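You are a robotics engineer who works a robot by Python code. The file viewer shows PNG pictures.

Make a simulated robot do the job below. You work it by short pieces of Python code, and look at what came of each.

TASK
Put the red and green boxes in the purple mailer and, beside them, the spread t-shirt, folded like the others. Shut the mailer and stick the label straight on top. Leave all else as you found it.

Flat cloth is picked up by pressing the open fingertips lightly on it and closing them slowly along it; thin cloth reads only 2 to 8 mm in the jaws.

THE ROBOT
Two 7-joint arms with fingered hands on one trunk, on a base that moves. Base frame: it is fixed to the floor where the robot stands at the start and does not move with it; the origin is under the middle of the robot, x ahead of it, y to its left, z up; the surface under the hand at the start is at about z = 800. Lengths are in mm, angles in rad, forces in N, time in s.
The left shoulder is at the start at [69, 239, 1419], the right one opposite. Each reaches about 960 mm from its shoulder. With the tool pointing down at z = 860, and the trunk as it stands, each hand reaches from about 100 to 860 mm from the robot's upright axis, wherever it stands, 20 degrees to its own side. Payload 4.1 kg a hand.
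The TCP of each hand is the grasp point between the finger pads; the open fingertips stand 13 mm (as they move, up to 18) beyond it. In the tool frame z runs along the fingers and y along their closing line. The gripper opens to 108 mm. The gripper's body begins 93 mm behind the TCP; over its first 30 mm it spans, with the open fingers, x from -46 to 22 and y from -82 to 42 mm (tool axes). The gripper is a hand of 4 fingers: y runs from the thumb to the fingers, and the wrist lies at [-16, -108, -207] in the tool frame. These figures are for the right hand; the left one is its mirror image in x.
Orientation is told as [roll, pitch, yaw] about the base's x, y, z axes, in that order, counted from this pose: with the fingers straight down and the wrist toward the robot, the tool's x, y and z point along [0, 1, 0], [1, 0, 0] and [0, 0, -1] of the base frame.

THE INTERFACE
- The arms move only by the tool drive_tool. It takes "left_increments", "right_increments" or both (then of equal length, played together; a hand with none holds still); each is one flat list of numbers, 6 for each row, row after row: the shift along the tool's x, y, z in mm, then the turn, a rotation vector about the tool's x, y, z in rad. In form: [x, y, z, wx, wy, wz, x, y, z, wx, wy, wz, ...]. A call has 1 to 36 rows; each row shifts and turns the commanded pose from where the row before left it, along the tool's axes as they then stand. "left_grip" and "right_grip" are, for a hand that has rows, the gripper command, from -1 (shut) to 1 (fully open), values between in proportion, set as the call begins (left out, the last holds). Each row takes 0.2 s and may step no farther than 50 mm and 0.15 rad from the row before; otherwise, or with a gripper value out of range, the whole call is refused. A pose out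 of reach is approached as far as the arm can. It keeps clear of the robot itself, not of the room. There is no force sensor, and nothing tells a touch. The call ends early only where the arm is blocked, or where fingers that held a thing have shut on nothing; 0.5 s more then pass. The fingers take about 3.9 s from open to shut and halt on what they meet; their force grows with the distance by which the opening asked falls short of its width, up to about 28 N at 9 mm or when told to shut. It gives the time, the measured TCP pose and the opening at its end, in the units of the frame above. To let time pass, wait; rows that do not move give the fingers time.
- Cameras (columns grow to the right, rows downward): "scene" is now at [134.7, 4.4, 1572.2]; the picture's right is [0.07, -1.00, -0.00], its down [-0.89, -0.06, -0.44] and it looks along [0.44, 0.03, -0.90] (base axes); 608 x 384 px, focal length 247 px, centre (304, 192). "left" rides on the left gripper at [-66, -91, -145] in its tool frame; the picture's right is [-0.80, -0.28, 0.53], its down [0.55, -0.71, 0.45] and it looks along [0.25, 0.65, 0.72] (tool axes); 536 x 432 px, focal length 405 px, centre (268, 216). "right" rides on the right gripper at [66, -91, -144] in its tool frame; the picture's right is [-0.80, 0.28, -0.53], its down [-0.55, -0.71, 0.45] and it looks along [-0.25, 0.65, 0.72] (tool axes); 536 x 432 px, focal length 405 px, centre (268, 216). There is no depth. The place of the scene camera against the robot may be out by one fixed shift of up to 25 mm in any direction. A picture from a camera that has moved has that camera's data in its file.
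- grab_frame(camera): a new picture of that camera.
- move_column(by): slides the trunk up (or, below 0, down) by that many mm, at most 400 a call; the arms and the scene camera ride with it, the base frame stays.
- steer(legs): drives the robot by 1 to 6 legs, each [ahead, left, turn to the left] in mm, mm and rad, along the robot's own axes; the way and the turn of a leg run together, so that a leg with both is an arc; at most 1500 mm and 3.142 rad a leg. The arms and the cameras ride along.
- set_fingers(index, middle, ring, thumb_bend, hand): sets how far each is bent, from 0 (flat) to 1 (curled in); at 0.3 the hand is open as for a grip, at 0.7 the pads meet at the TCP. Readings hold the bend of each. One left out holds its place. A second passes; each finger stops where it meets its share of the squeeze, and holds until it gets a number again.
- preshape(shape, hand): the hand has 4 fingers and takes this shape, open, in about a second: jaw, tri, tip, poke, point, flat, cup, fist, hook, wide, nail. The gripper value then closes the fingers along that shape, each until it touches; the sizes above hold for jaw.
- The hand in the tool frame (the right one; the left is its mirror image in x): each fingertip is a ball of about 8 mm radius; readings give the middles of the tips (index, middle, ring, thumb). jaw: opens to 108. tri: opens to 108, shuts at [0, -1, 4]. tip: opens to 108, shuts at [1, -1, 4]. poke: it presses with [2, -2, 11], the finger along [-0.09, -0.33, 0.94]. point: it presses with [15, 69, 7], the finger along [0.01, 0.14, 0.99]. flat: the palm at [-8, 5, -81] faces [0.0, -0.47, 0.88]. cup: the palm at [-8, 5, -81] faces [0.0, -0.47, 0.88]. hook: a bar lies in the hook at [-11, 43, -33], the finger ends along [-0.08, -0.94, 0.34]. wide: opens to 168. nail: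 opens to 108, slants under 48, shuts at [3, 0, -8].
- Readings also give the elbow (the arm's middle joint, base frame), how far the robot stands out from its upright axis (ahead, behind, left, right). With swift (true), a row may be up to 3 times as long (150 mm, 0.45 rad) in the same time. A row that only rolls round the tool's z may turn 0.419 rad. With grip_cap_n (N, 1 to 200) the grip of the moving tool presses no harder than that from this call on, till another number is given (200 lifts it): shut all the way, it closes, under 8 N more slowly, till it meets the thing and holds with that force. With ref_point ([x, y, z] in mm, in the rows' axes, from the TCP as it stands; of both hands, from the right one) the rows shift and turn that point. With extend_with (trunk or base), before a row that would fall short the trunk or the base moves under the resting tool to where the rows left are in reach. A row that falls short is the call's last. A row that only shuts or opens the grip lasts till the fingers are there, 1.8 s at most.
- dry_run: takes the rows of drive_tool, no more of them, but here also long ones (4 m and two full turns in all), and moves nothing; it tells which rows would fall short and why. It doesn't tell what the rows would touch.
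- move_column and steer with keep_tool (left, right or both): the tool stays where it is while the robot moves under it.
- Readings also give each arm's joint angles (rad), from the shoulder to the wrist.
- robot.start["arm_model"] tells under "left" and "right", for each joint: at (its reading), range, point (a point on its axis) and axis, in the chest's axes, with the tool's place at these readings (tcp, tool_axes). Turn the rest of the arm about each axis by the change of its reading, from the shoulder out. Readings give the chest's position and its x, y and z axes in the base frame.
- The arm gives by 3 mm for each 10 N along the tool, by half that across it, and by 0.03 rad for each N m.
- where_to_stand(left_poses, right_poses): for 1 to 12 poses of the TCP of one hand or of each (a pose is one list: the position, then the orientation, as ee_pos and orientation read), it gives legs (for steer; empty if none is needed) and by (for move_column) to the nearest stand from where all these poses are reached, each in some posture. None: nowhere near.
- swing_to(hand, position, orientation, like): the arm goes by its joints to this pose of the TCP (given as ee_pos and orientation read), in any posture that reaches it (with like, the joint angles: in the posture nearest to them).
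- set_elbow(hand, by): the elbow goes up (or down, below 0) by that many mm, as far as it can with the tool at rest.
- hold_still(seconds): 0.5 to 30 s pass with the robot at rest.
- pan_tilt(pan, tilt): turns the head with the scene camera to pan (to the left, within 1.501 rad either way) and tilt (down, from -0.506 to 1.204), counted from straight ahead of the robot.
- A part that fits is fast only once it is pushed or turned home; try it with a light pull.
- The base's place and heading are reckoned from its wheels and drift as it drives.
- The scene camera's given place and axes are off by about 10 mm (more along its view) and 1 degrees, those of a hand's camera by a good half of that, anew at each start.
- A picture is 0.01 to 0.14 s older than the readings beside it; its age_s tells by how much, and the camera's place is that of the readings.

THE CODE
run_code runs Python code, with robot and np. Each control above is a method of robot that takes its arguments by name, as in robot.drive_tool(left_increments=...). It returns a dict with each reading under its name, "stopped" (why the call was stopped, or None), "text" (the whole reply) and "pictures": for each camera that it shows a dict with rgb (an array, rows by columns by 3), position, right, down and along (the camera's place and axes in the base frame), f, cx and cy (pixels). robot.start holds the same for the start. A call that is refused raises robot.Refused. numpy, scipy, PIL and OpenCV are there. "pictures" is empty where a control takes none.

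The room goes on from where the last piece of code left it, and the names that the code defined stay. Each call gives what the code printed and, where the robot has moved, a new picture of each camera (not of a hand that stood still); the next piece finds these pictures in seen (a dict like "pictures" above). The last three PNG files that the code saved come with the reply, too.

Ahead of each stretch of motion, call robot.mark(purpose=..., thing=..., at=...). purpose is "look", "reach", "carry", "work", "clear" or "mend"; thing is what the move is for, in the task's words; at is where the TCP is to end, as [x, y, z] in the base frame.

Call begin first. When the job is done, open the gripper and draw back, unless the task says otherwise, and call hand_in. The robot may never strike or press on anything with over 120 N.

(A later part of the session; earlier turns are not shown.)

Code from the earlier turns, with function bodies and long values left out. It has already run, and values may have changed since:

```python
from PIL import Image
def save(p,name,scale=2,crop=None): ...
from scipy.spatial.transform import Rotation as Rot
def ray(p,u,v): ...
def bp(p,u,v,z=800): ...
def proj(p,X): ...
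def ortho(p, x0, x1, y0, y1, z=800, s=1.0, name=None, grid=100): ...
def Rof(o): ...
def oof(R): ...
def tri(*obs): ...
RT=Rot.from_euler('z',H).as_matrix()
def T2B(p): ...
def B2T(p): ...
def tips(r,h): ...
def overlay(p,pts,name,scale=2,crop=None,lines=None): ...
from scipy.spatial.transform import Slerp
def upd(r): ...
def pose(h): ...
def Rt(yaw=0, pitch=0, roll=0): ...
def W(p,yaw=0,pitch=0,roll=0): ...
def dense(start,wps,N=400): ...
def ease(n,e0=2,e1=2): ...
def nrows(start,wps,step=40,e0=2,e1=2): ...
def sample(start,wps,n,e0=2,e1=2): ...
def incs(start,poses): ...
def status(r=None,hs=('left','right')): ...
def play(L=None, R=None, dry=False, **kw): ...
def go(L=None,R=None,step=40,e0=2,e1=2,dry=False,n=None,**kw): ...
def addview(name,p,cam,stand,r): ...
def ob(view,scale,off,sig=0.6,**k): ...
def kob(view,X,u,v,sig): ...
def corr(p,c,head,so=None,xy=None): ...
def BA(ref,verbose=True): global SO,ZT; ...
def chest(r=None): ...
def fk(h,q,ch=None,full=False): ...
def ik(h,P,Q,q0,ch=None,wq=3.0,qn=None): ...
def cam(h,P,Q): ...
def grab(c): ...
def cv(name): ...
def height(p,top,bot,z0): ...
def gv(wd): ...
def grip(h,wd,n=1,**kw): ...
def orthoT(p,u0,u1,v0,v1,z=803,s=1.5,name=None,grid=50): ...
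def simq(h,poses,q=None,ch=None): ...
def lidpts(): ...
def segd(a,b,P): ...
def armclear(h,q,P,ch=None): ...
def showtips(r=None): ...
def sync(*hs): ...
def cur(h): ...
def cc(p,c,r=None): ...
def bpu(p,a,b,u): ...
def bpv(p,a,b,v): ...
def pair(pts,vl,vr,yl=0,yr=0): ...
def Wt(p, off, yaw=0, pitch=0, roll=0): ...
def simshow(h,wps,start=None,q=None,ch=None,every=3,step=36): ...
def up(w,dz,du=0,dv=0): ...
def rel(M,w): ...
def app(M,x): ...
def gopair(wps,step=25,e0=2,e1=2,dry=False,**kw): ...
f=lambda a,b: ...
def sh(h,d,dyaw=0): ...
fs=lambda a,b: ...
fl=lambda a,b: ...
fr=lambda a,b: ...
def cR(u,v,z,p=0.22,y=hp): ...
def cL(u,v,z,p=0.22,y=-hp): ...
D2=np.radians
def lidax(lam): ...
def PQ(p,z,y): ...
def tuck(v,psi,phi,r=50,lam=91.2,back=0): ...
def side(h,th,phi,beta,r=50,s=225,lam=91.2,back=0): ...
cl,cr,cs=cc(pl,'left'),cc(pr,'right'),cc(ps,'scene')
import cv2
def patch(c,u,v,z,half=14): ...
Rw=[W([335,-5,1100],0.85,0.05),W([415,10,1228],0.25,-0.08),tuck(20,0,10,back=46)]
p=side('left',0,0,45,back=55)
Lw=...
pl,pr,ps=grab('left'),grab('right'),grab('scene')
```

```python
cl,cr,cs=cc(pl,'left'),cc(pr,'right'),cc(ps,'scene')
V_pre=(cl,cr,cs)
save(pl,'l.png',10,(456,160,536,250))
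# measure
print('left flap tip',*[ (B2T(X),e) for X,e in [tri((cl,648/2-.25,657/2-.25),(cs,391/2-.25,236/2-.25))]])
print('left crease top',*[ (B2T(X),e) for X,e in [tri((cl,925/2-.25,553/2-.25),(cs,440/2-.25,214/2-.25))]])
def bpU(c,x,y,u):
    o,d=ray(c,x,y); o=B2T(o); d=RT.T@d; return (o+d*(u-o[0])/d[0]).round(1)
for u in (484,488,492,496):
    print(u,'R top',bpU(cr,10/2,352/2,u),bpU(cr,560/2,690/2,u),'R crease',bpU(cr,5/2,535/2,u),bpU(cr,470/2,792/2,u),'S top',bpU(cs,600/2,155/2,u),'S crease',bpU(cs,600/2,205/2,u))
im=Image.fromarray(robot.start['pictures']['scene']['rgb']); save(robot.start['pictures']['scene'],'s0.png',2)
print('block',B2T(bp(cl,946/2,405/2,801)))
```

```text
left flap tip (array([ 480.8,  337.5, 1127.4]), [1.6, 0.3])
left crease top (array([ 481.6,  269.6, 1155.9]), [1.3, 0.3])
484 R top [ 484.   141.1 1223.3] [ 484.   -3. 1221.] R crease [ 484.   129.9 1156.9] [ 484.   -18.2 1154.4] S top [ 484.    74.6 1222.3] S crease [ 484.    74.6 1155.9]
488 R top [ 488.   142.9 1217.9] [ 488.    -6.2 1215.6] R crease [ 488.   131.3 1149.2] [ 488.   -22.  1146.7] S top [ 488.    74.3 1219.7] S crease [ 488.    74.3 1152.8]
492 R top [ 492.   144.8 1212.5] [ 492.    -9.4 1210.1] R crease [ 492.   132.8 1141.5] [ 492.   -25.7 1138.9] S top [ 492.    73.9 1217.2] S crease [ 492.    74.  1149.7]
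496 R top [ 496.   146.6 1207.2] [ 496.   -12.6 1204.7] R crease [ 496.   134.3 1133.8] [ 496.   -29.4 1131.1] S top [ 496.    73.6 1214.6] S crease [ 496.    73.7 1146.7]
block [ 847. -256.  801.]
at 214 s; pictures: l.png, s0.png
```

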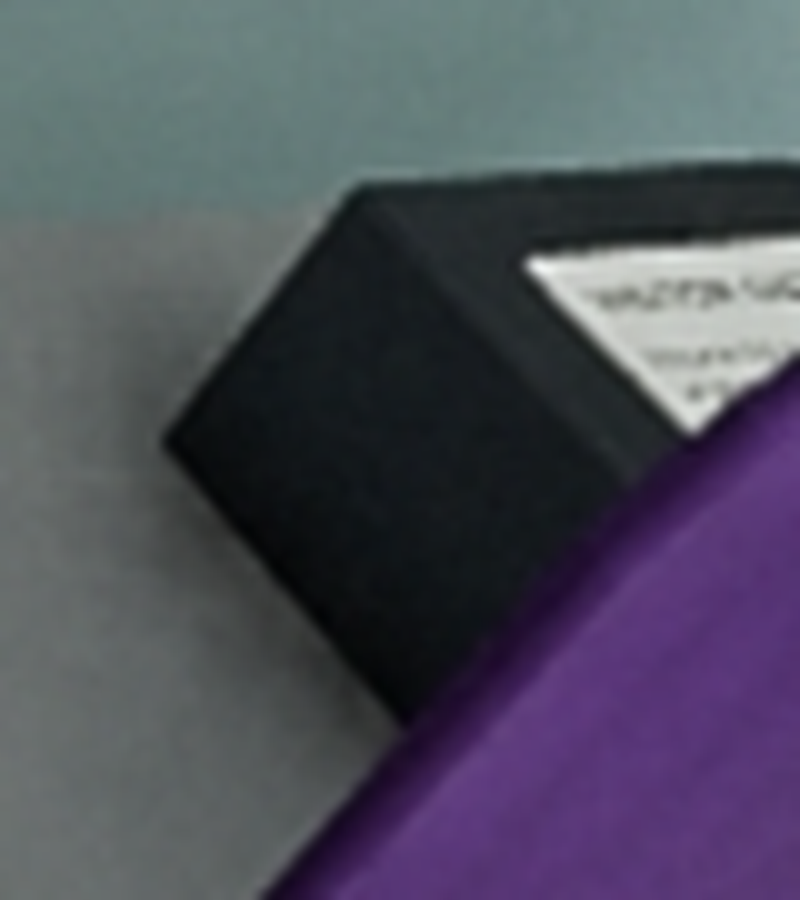

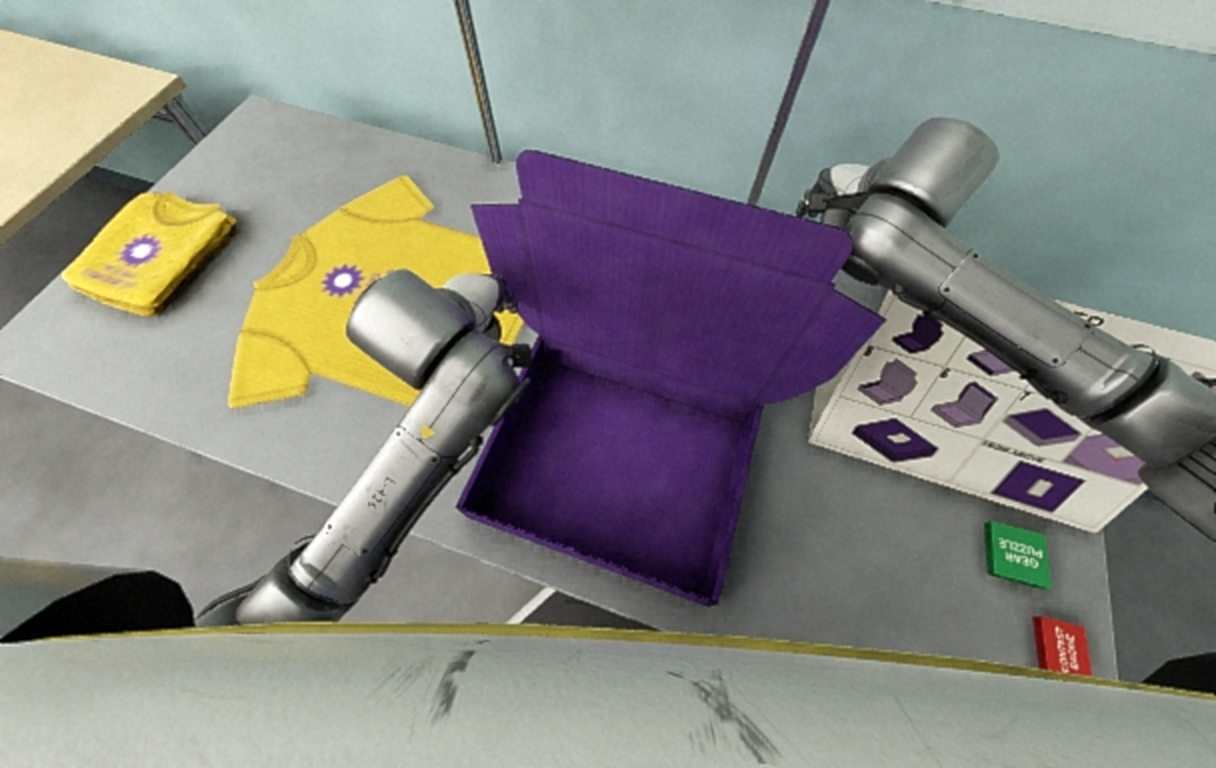

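```python
HG=np.array([485.,0,875.]); LL=280.; VC={'left':272.,'right':-63.}
r=go(None,[tuck(20,0,8,lam=90,back=22),tuck(20,0,5,lam=90)],step=20,e0=1,e1=1,right_grip=gv(24))
r=upd(robot.drive_tool(right_increments=[0.]*6,right_grip=-1,grip_cap_n=8))
status(); showtips()
```

```text
t 217.6 stopped None base [-140.9, 161.3, -0.264] chest z 1419.5
left T [ 489.6  364.  1141.9] rpy [-0.784, 0.023, 0.003] w 42.1 elb [ 112.8  679.7 1428. ] q [1.127, 1.314, -1.614, 1.861, 0.775, -0.073, 1.723]
right T [ 483.9   20.  1208.9] rpy [-0.005, -0.084, 0.005] w 0.0 elb [ 223.7 -290.9 1292. ] q [0.991, 0.702, -0.932, 2.054, 0.553, -1.653, 1.271]
left tips [[518.5, 355.8, 1144.0], [519.5, 368.3, 1131.7], [519.6, 383.8, 1121.9], [460.2, 363.8, 1138.7]] tool [[-7.8, 28.9, 3.9], [9.7, 30.2, 3.7], [27.6, 30.6, -0.3], [2.7, -29.3, 2.8]]
right tips [[490.4, 29.2, 1205.5], [490.4, 10.6, 1205.4], [490.2, -7.5, 1208.6], [475.6, 21.0, 1205.2]] tool [[9.2, 6.2, 3.9], [-9.4, 6.1, 4.1], [-27.5, 6.1, 1.0], [1.1, -8.6, 3.0]]
at 218 s; pictures: scene, right
```

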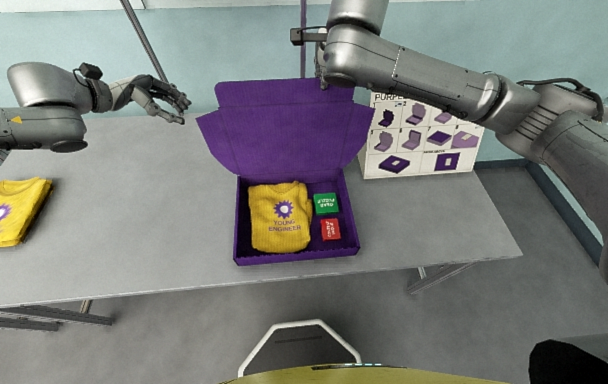

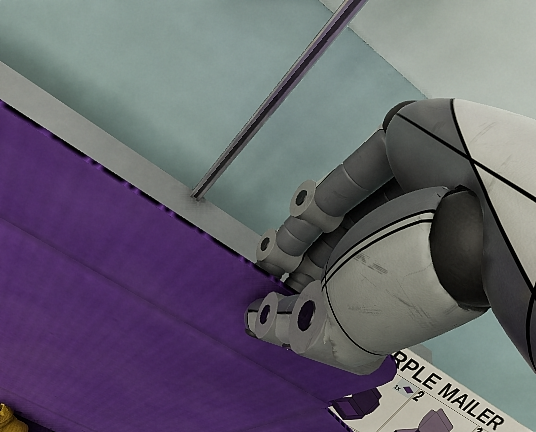

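```python
HG=np.array([484.5,0,875.])
robot.mark(purpose='work',thing='purple mailer: fold the tuck flap',at=tuck(20,115,95,lam=90)[0].tolist())
Rw=[tuck(20,a,b,lam=90) for a,b in ((10,16),(20,26),(30,35),(45,47),(60,58))]
r=go(None,Rw,step=30,e0=2,e1=1)
status(); showtips()
pl,pr,ps=grab('left'),grab('right'),grab('scene')
save(pl,'l.png',1.5); save(ps,'s.png',4,(180,20,440,280))
```

```text
t 220.3 stopped None base [-140.9, 161.3, -0.264] chest z 1419.0
left T [ 489.1  363.5 1141.6] rpy [-0.784, 0.021, 0.003] w 42.1 elb [ 115.2  678.3 1427. ] q [1.134, 1.307, -1.625, 1.85, 0.782, -0.068, 1.721]
right T [ 434.2   19.5 1190.3] rpy [-0.01, -1.017, 0.015] w 0.0 elb [ 133.6 -325.2 1195. ] q [0.66, 0.726, -1.288, 2.049, -0.866, -1.424, 1.672]
left tips [[518.0, 355.3, 1143.7], [519.0, 367.9, 1131.5], [519.2, 383.4, 1121.7], [459.7, 363.4, 1138.3]] tool [[-7.8, 28.9, 3.9], [9.7, 30.2, 3.7], [27.6, 30.6, -0.3], [2.7, -29.3, 2.8]]
right tips [[444.0, 28.9, 1197.7], [444.6, 10.0, 1195.7], [442.7, -7.6, 1199.4], [433.9, 21.0, 1186.2]] tool [[9.3, 11.5, 4.5], [-9.6, 10.0, 6.0], [-27.2, 12.0, 2.3], [1.5, -3.6, 1.9]]
at 220 s; pictures: scene, right, l.png, s.png
```

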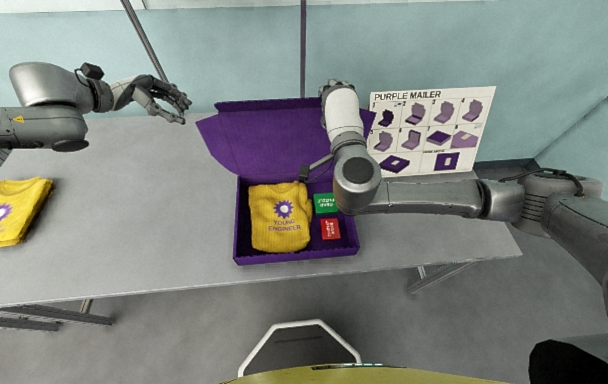

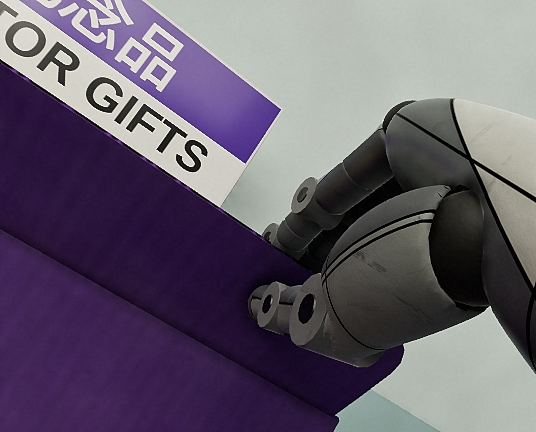

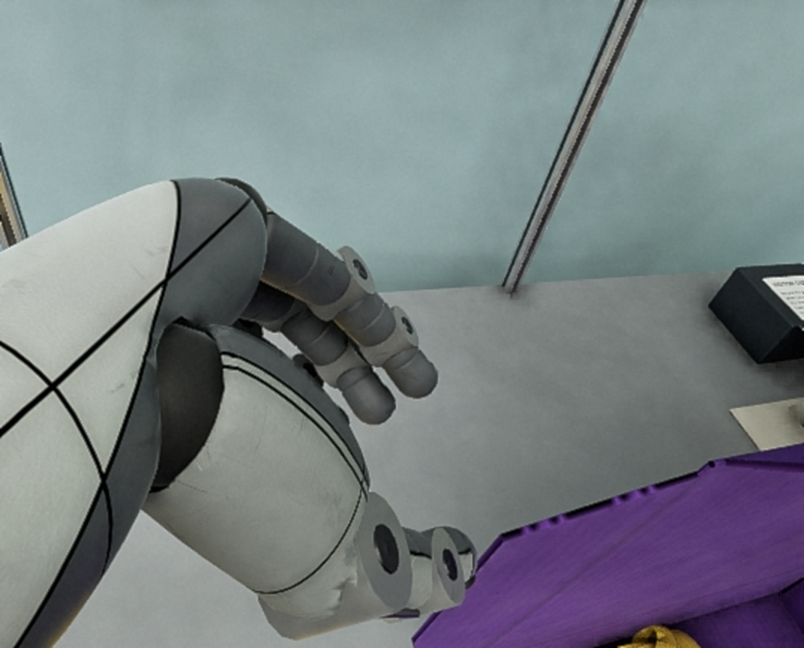

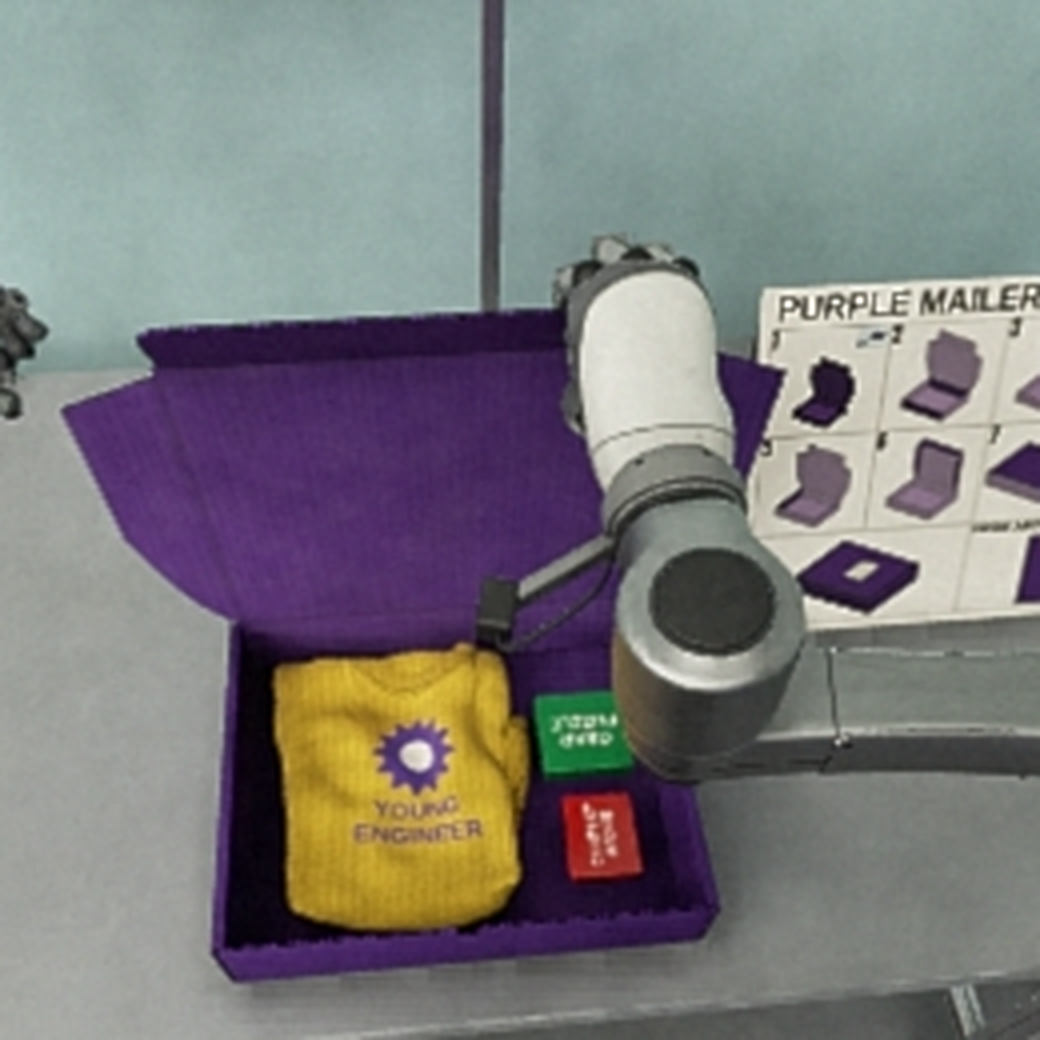

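```python
cl,cr,cs=cc(pl,'left'),cc(pr,'right'),cc(ps,'scene')
def bpR(c,x,y,cen,R):
    # intersect ray with cylinder about v-axis through cen (u,z), radius R ; returns both roots
    o,d=ray(c,x,y); o=B2T(o); d=RT.T@d; a=o[[0,2]]-cen; b=d[[0,2]]
    t=np.roots([b@b,2*a@b,a@a-R*R]); return [(o+d*k.real).round(1) for k in sorted(t,key=lambda k:k.real)]
print('left flap tip',*[ (B2T(X),e) for X,e in [tri((cl,502/1.5-.2,534/1.5-.2),(cs,180+62/4-.4,20+410/4-.4))]])
print('left crease top',*[ (B2T(X),e) for X,e in [tri((cl,712/1.5-.2,461/1.5-.2),(cs,180+155/4-.4,20+372/4-.4))]])
print(bpR(cr,2,231,[484.5,875],280),bpR(cr,338,417,[484.5,875],280))
print(bpR(cr,2,62,[458,1154],66),bpR(cr,220,206,[458,1154],66),bpR(cs,180+400/4,20+317/4,[458,1154],66))
```

```text
left flap tip (array([ 466.3,  336.9, 1125.5]), [0.7, 0.1])
left crease top (array([ 464.7,  272.3, 1152.6]), [0.7, 0.1])
[array([ 461.4,  130.7, 1154. ]), array([ 596. ,  161.2, 1131.8])] [array([ 471.7,  -63.8, 1154.7]), array([ 580.7, -142.1, 1137.9])]
[array([ 420.5,  153.4, 1208.3]), array([ 479.4,  178.7, 1216.4])] [array([ 422.4,   64.3, 1209.6]), array([ 476.5,   57. , 1217.4])] [array([ 424.6,  122.2, 1210.9]), array([ 522.2,  123.4, 1138.7])]
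at 220 s; pictures: none, as the robot has not moved
```

```python
Rw=[tuck(20,a,b,lam=l,r=rr) for a,b,l,rr in ((75,70,89.3,49),(90,81,88.6,48),(105,91,88,47),(120,100,88,47))]
simshow('right',Rw)
r=go(None,Rw,step=28,e0=1,e1=2)
status(); showtips()
pl,pr,ps=grab('left'),grab('right'),grab('scene')
save(pl,'l.png',2); save(pr,'r.png',2); save(ps,'s.png',4,(180,20,440,280))
```

```text
r [ 436.2   20.  1180. ] e 0.0 q [0.65, 0.72, -1.3, 1.99, -0.92, -1.41, 1.73] elb [ 130.  -321.2 1190.8] wr [ 202.8    3.9 1189.3]
r [ 427.    20.  1161.1] e 0.0 q [0.62, 0.68, -1.38, 1.76, -1.29, -1.47, 1.98] elb [ 122.5 -310.7 1175.1] wr [ 200.8    3.9 1102.7]
r [ 426.5   20.  1137.4] e 0.0 q [0.63, 0.57, -1.43, 1.41, -1.58, -1.65, 2.24] elb [ 130.6 -275.1 1157.9] wr [ 231.3    3.9 1009. ]
r [ 431.    20.  1129.1] e 0.0 q [0.64, 0.52, -1.43, 1.25, -1.65, -1.73, 2.33] elb [ 135.9 -255.8 1151.8] wr [251.    3.9 980.1]
t 222.7 stopped None base [-140.9, 161.3, -0.264] chest z 1418.8
left T [ 488.9  363.9 1142. ] rpy [-0.784, 0.021, 0.003] w 42.1 elb [ 114.  679. 1427.] q [1.133, 1.311, -1.621, 1.855, 0.78, -0.072, 1.723]
right T [ 428.4   20.  1132.2] rpy [-3.11, -1.358, 3.118] w 0.0 elb [ 132.  -263.3 1150. ] q [0.628, 0.532, -1.403, 1.288, -1.688, -1.709, 2.311]
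left tips [[517.8, 355.7, 1144.1], [518.8, 368.2, 1131.9], [519.0, 383.7, 1122.1], [459.5, 363.7, 1138.7]] tool [[-7.8, 28.9, 3.9], [9.7, 30.2, 3.7], [27.6, 30.6, -0.3], [2.7, -29.3, 2.8]]
right tips [[431.0, 29.8, 1142.4], [432.4, 10.6, 1144.3], [427.6, -6.8, 1142.1], [432.5, 22.7, 1127.6]] tool [[9.7, 9.5, 4.8], [-9.5, 10.9, 6.4], [-26.8, 9.7, 1.1], [2.7, -5.4, 3.1]]
at 223 s; pictures: scene, right, l.png, r.png, s.png
```

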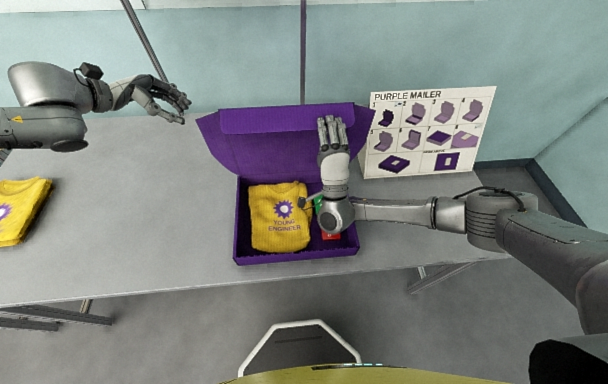

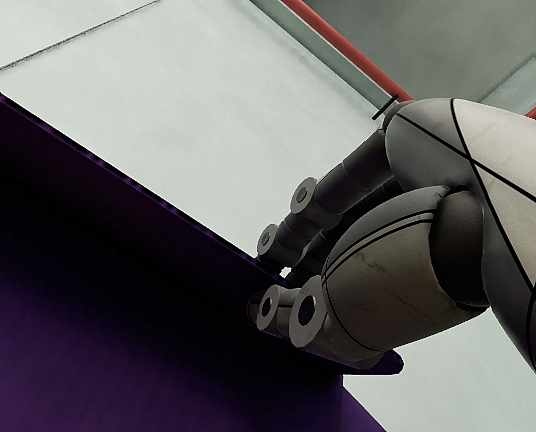

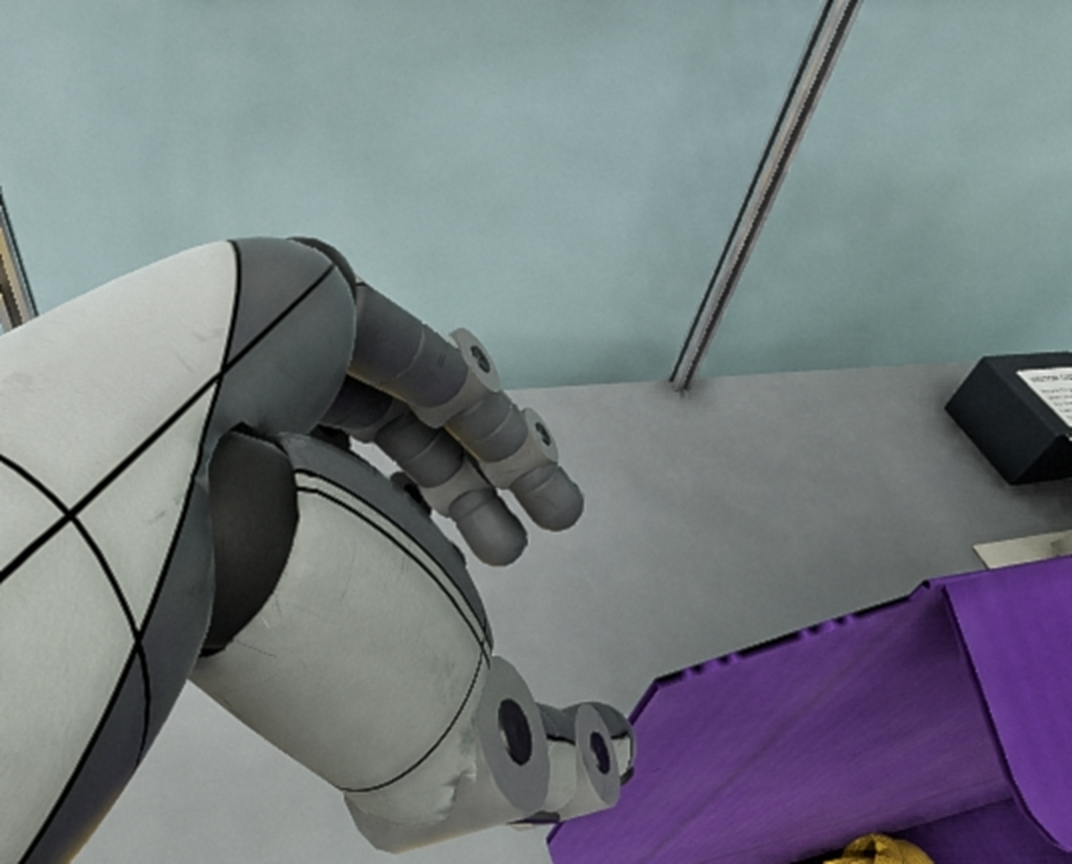

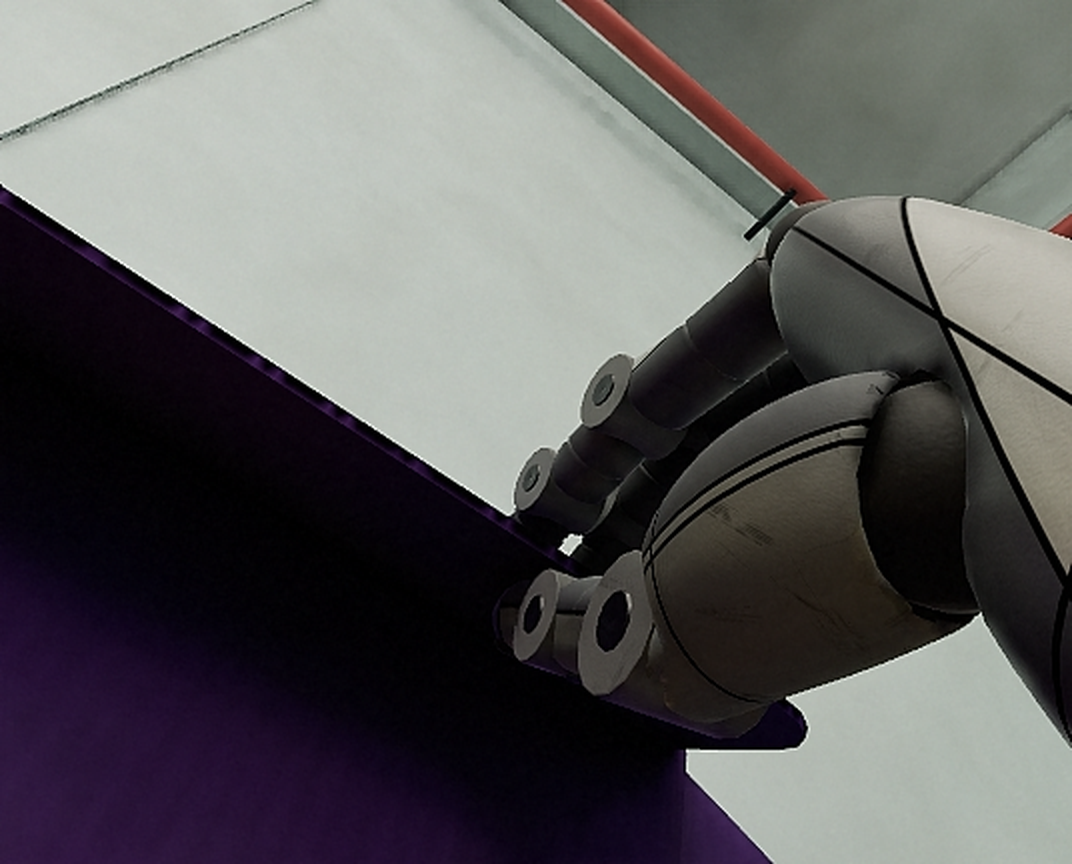

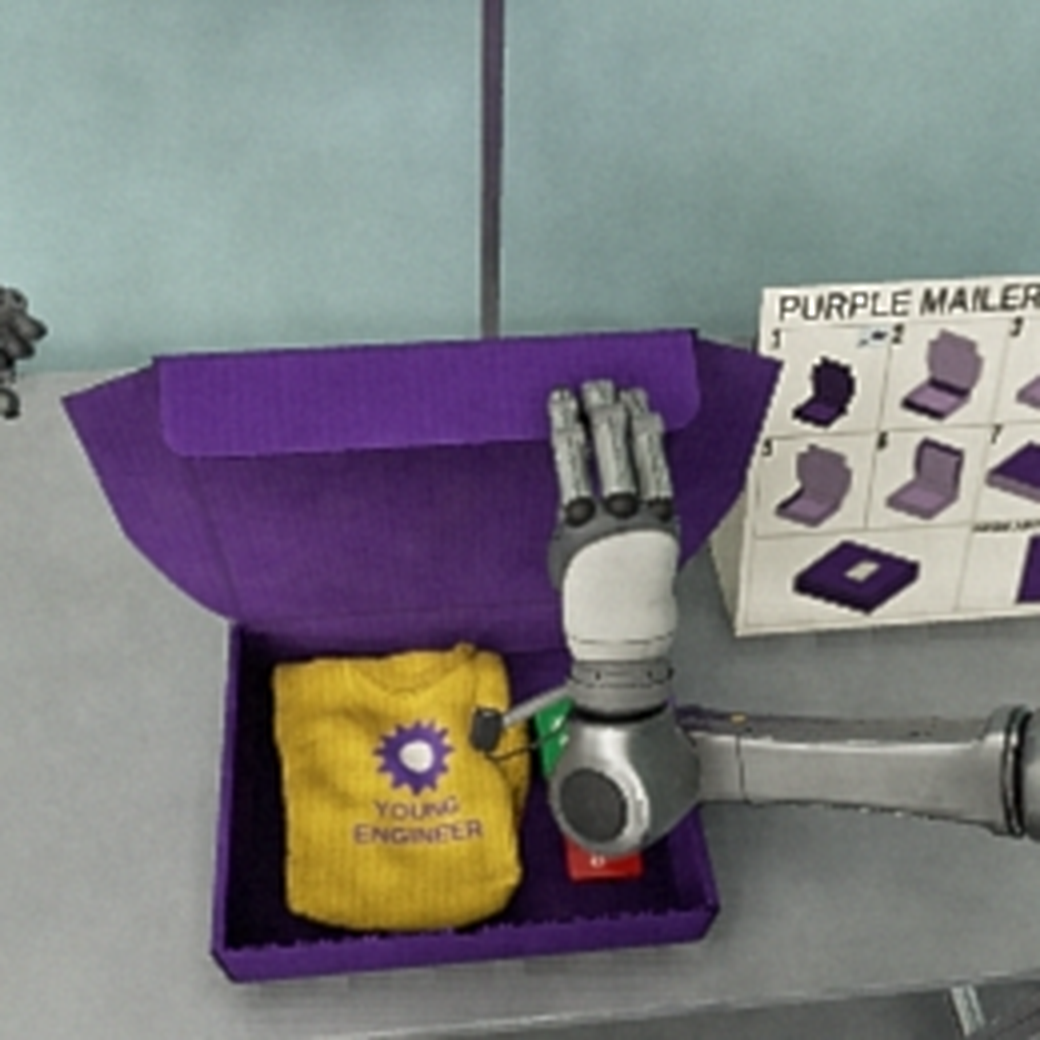

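```python
cl,cr,cs=cc(pl,'left'),cc(pr,'right'),cc(ps,'scene')
def bpV(c,x,y,v):
    o,d=ray(c,x,y); o=B2T(o); d=RT.T@d; return (o+d*(v-o[1])/d[1]).round(1)
a,b=bpV(cl,944/2,587/2,268),bpV(cl,1012/2,785/2,268); print(a,b,np.degrees(np.arctan2(a[0]-b[0],b[2]-a[2])))
r=grip('right',46,grip_cap_n=200); status(); showtips()
pl,pr,ps=grab('left'),grab('right'),grab('scene')
save(pl,'l.png',2); save(ps,'s.png',4,(180,20,440,280))
```

```text
[ 472.2  268.  1152.5] [ 430.3  268.  1135. ] 112.66839600496972
t 224.6 stopped None base [-140.9, 161.3, -0.264] chest z 1418.8
left T [ 489.1  364.1 1141.9] rpy [-0.784, 0.021, 0.003] w 42.1 elb [ 113.1  678.7 1428. ] q [1.133, 1.312, -1.62, 1.857, 0.778, -0.072, 1.723]
right T [ 429.5   20.5 1130.3] rpy [-3.131, -1.36, 3.136] w 53.6 elb [ 131.5 -261.4 1148. ] q [0.627, 0.527, -1.403, 1.281, -1.686, -1.71, 2.314]
left tips [[518.1, 355.9, 1144.0], [519.1, 368.4, 1131.8], [519.2, 383.9, 1122.0], [459.7, 363.9, 1138.6]] tool [[-7.8, 28.9, 3.9], [9.7, 30.2, 3.7], [27.6, 30.6, -0.3], [2.7, -29.3, 2.8]]
right tips [[424.3, 29.2, 1166.3], [425.0, 11.1, 1166.6], [421.1, -7.2, 1167.5], [439.1, 16.7, 1100.4]] tool [[8.6, 36.3, 2.5], [-9.5, 36.4, 3.2], [-27.7, 38.1, -0.6], [-3.8, -31.2, 3.1]]
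at 225 s; pictures: scene, right, l.png, s.png
```

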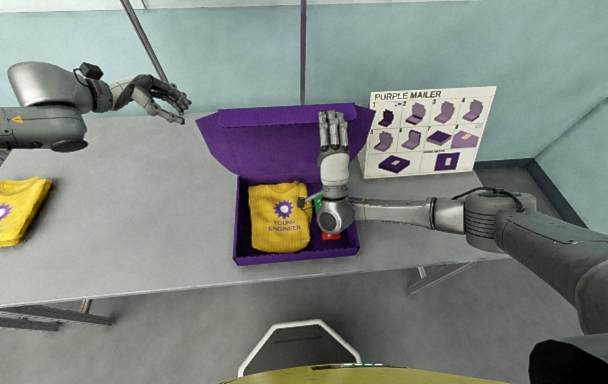

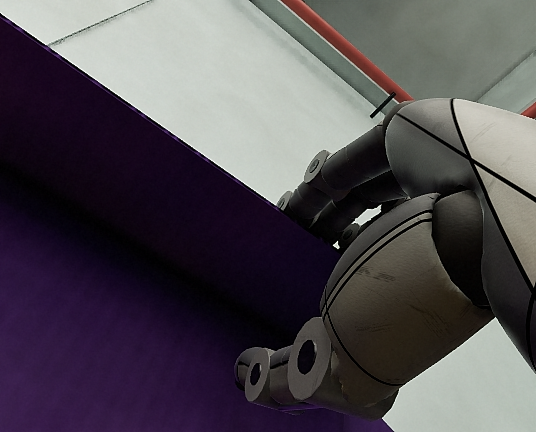

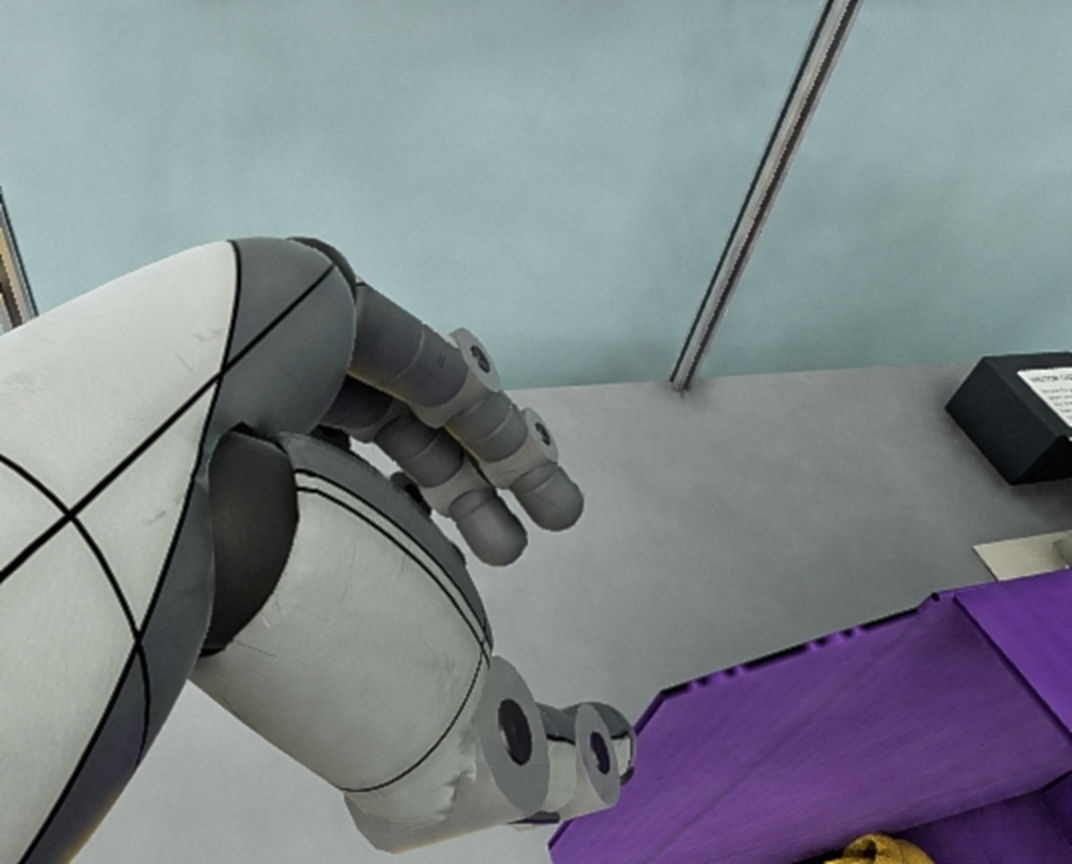

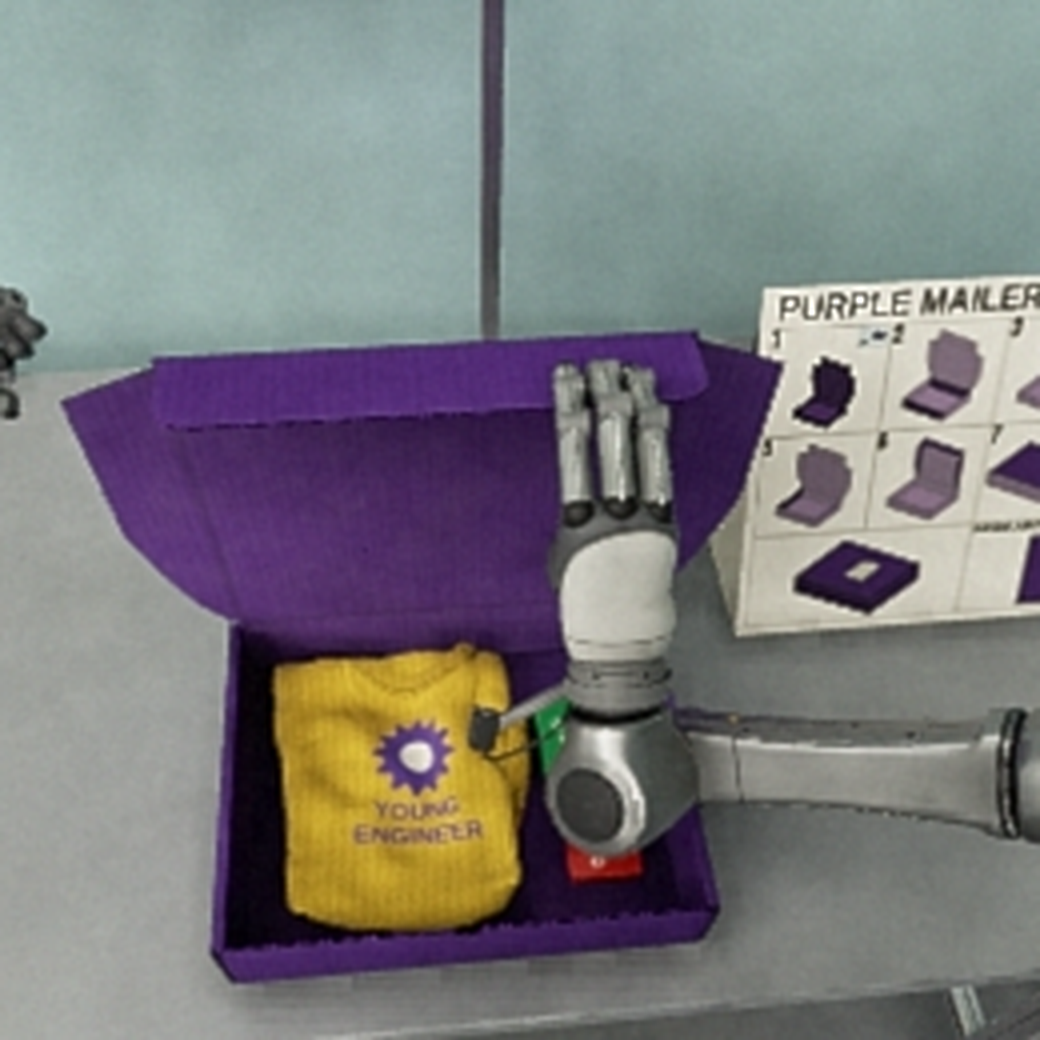

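```python
c=V_pre[2]
im=c['rgb'].astype(np.float32)
# rectify the lid plane
vs=np.arange(380,-170,-0.5); zs=np.arange(1240,840,-0.5)
G=np.stack(np.meshgrid(vs,zs),-1).reshape(-1,2); X=np.c_[np.full(len(G),484.),G]@RT.T
uv=proj(c,X).astype(np.float32).reshape(len(zs),len(vs),2)
o=cv2.remap(c['rgb'],uv[...,0],uv[...,1],cv2.INTER_CUBIC).copy()
for v in range(-150,380,50):
    x=int((380-v)*2); cv2.line(o,(x,0),(x,o.shape[0]),(255,0,0),1); cv2.putText(o,str(v),(x+2,12),0,0.4,(255,255,0),1)
for z in range(875,1240,50):
    y=int((1240-z)*2); cv2.line(o,(0,y),(o.shape[1],y),(255,0,0),1); cv2.putText(o,str(z-875),(2,y-2),0,0.4,(255,255,0),1)
Image.fromarray(o).save('o.png')
```

```text
at 225 s; pictures: o.png
```

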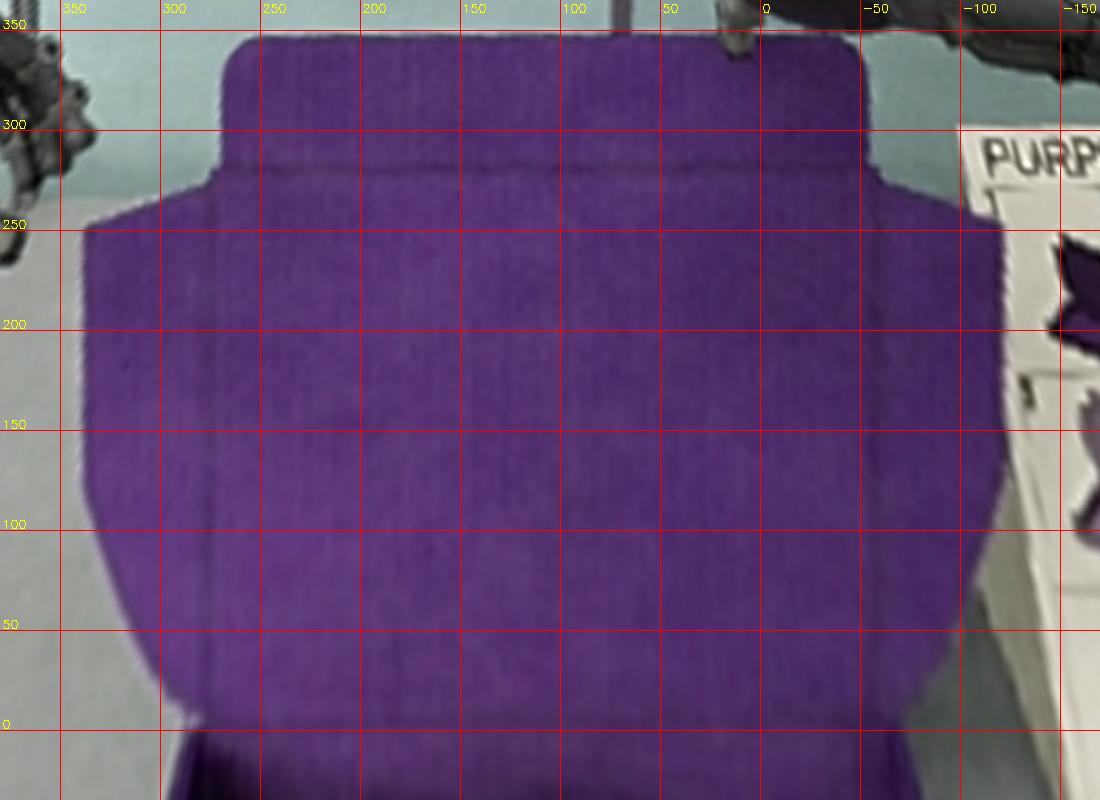

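```python
HG=np.array([484.5,0,878.]); LL=277.; VC={'left':274.,'right':-58.}
def mix(a,b,t,p=None):
    R=Slerp([0,1],Rot.from_matrix([a[1],b[1]]))([t]).as_matrix()[0]
    return (T2B(p) if p is not None else a[0]*(1-t)+b[0]*t,R)
def push(h,th,phi,beta,lam,s=228,r=48,tip=(9,8,4),lamh=90,gap=9):
    # fingertip (index) on the flap's outer face; hand orientation fixed by lamh
    e,f=lidax(lam); o=np.array([0,1. if h=='left' else -1.,0]); t=D2(th)
    p=HG+[0,VC[h],0]+s*e+r*(o*np.cos(t)+f*np.sin(t))-gap*(-o*np.sin(t)+f*np.cos(t))
    R=side(h,th,phi,beta,lam=lamh)[1]; tp=np.array(tip,float)*[1 if h=='right' else -1,1,1]
    return (T2B(p)-R@tp,R)
B=25
pre=side('right',0,0,B,lam=87,back=55)
Rw=[mix(cur('right'),pre,0.05,[408,18,1156]),mix(cur('right'),pre,0.25,[375,-20,1168]),mix(cur('right'),pre,0.6,[380,-120,1150]),mix(cur('right'),pre,0.88,[430,-165,1128]),pre]
q=simshow('right',Rw,every=2)
for h in ('right','left'):
    w=[side(h,0,0,B,lam=87)]+[side(h,a,b,B,lam=87) for a,b in ((20,30),(45,52),(70,64),(90,70))]+[push(h,92,40,B,80),push(h,92,10,B,65),push(h,92,-5,B,45),push(h,92,-8,B,23)]
    print(); simshow(h,w,start=pre if h=='right' else None,q=q if h=='right' else None,every=3)
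```

```text
r [ 422.4   19.8 1140.3] e 0.0 q [0.62, 0.55, -1.4, 1.35, -1.67, -1.69, 2.29] elb [ 130.3 -269.1 1152.3] wr [239.    2.6 995.7]
r [ 393.6   10.2 1162.1] e 0.0 q [0.59, 0.68, -1.42, 1.63, -1.58, -1.61, 2.27] elb [ 114.3 -312.7 1167.8] wr [ 193.6  -15.5 1043. ]
r [ 376.4  -15.4 1167.9] e 0.0 q [0.56, 0.83, -1.43, 1.84, -1.46, -1.51, 2.36] elb [  93.6 -361.6 1195.2] wr [ 162.   -56.7 1083.2]
r [ 372.2  -44.5 1165.8] e 0.0 q [0.56, 0.99, -1.44, 1.97, -1.34, -1.37, 2.54] elb [  75.2 -405.7 1235.9] wr [ 151.8 -105.8 1115.9]
r [ 373.6  -82.  1159.1] e 0.0 q [0.58, 1.18, -1.45, 2.02, -1.27, -1.19, 2.8] elb [  54.6 -445.3 1291.7] wr [ 155.9 -166.6 1142.1]
r [ 379.  -116.3 1151. ] e 0.3 q [0.06, 1.09, -0.66, 1.97, -1.4, -0.48, 2.95] elb [ -64.5 -449.  1228.6] wr [ 172.6 -226.  1163.6]
r [ 392.7 -142.2 1140.8] e 0.0 q [-0.08, 0.82, -0.22, 1.86, -1.26, 0.14, 2.82] elb [-104.6 -394.1 1152. ] wr [ 205.6 -278.2 1177.5]
r [ 417.1 -160.9 1130.1] e 0.0 q [0.03, 0.86, -0.23, 1.69, -1.11, 0.38, 2.87] elb [ -65.4 -404.8 1167. ] wr [ 256.2 -322.  1184.6]
r [ 448.3 -165.  1127.7] e 0.0 q [0.2, 0.9, -0.31, 1.48, -0.99, 0.6, 2.95] elb [  -8.7 -407.5 1185.7] wr [ 318.9 -349.2 1192.6]
r [ 471.4 -161.5 1127.6] e 0.0 q [0.33, 0.92, -0.43, 1.35, -0.88, 0.69, 2.95] elb [  30.1 -406.3 1203.2] wr [ 359.4 -355.9 1194.6]

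r [ 472.  -147.8 1121.1] e 0.0 q [0.33, 0.91, -0.46, 1.36, -0.88, 0.65, 2.95] elb [  32.5 -402.7 1199.9] wr [ 360.1 -342.2 1188.2]
r [ 468.9 -108.7 1103.9] e 0.0 q [0.32, 0.97, -0.67, 1.56, -0.76, 0.24, 2.95] elb [  23.1 -415.2 1211.2] wr [ 326.6 -282.7 1169.3]
r [ 454.2 -108.3 1103.4] e 0.0 q [0.28, 1.04, -0.84, 1.84, -0.63, -0.38, 2.94] elb [   3.4 -430.3 1222.9] wr [ 260.9 -224.5 1166.2]
r [ 436.9  -98.  1102.5] e 0.0 q [0.25, 0.9, -0.91, 2.01, -0.59, -0.95, 2.86] elb [  -0.3 -398.  1177.7] wr [ 215.3 -142.5 1163.8]
r [ 419.4  -59.9 1101.6] e 0.0 q [0.27, 0.58, -0.95, 2.01, -0.71, -1.45, 2.77] elb [  14.8 -301.9 1103.9] wr [ 195.7  -27.4 1162.8]
r [ 402.   -62.3 1094.5] e 0.0 q [0.22, 0.82, -0.96, 2.09, -0.61, -1.1, 2.79] elb [  -7.6 -376.9 1152.5] wr [ 181.5 -101.2 1163.1]
r [ 374.   -67.7 1081.6] e 0.0 q [0.17, 1.02, -0.92, 2.05, -0.64, -0.6, 2.87] elb [ -33. -430. 1207.] wr [ 181.1 -178.6 1154.5]
r [ 337.7  -71.  1059.5] e 0.0 q [0.04, 1.02, -0.72, 1.9, -0.73, -0.02, 2.82] elb [ -69.5 -433.5 1203.1] wr [ 194.1 -241.1 1132.4]
r [272.9 -73.6 982.4] e 0.0 q [-0.07, 0.89, -0.63, 1.68, -0.69, 0.44, 2.52] elb [-104.6 -405.5 1164.3] wr [ 184.3 -277.7 1055.2]
r [248.9 -73.8 916.2] e 0.0 q [-0.1, 0.78, -0.63, 1.5, -0.67, 0.57, 2.35] elb [-118.2 -374.3 1133.1] wr [ 168.7 -281.4  989. ]

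l [ 487.6  359.  1135.9] e 0.0 q [1.07, 1.29, -1.57, 1.83, 0.77, -0.04, 1.72] elb [ 114.5  680.5 1410.1] wr [ 381.3  522.2 1266. ]
l [ 472.7  327.7 1104.4] e 0.0 q [0.7, 1.15, -1.23, 1.74, 0.75, 0.16, 1.65] elb [  86.1  675.3 1305.8] wr [ 360.9  522.  1171.9]
l [ 460.   325.4 1103.7] e 0.0 q [0.19, 0.8, -0.56, 1.93, 0.29, -0.37, 1.77] elb [ -17.1  619.2 1150. ] wr [ 287.9  470.7 1167.5]
l [ 445.2  319.9 1102.9] e 0.0 q [0.03, 0.41, -0.39, 2.02, -0.17, -0.69, 1.86] elb [ -71.   501.1 1063.5] wr [ 233.1  397.6 1164.7]
l [ 425.3  299.  1101.9] e 0.0 q [-0.06, 0.02, -0.37, 2.0, -0.71, -0.84, 1.99] elb [-103.8  356.1 1034.6] wr [ 199.3  299.6 1162.9]
l [ 407.7  275.4 1098.8] e 0.0 q [-0.09, 0.02, -0.43, 2.03, -0.72, -0.87, 1.99] elb [-116.1  355.3 1034.6] wr [ 183.   283.3 1164.1]
l [ 384.8  282.1 1086.9] e 0.0 q [-0.08, 0.4, -0.49, 2.14, -0.26, -0.75, 1.89] elb [-115.3  494.8 1058.9] wr [ 178.7  366.2 1159.7]
l [ 353.2  285.8 1069.8] e 0.0 q [-0.04, 0.76, -0.59, 2.12, 0.08, -0.42, 1.84] elb [ -99.5  612.2 1129. ] wr [ 189.1  436.1 1142.6]
l [ 292.2  289.1 1013.8] e 0.0 q [0.09, 1.04, -0.9, 1.98, 0.23, 0.04, 1.76] elb [ -65.7  676.2 1204.6] wr [ 189.8  486.8 1086.5]
l [251.7 289.9 928.2] e 0.0 q [0.1, 0.98, -1.06, 1.75, 0.2, 0.27, 1.67] elb [ -62.7  661.2 1184.6] wr [ 170.2  497.  1000.9]
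l [248.9 289.8 916.2] e 0.0 q [0.11, 0.96, -1.08, 1.72, 0.2, 0.3, 1.66] elb [ -61.5  657.2 1179.8] wr [168.8 497.5 988.9]
at 225 s; pictures: none, as the robot has not moved
```

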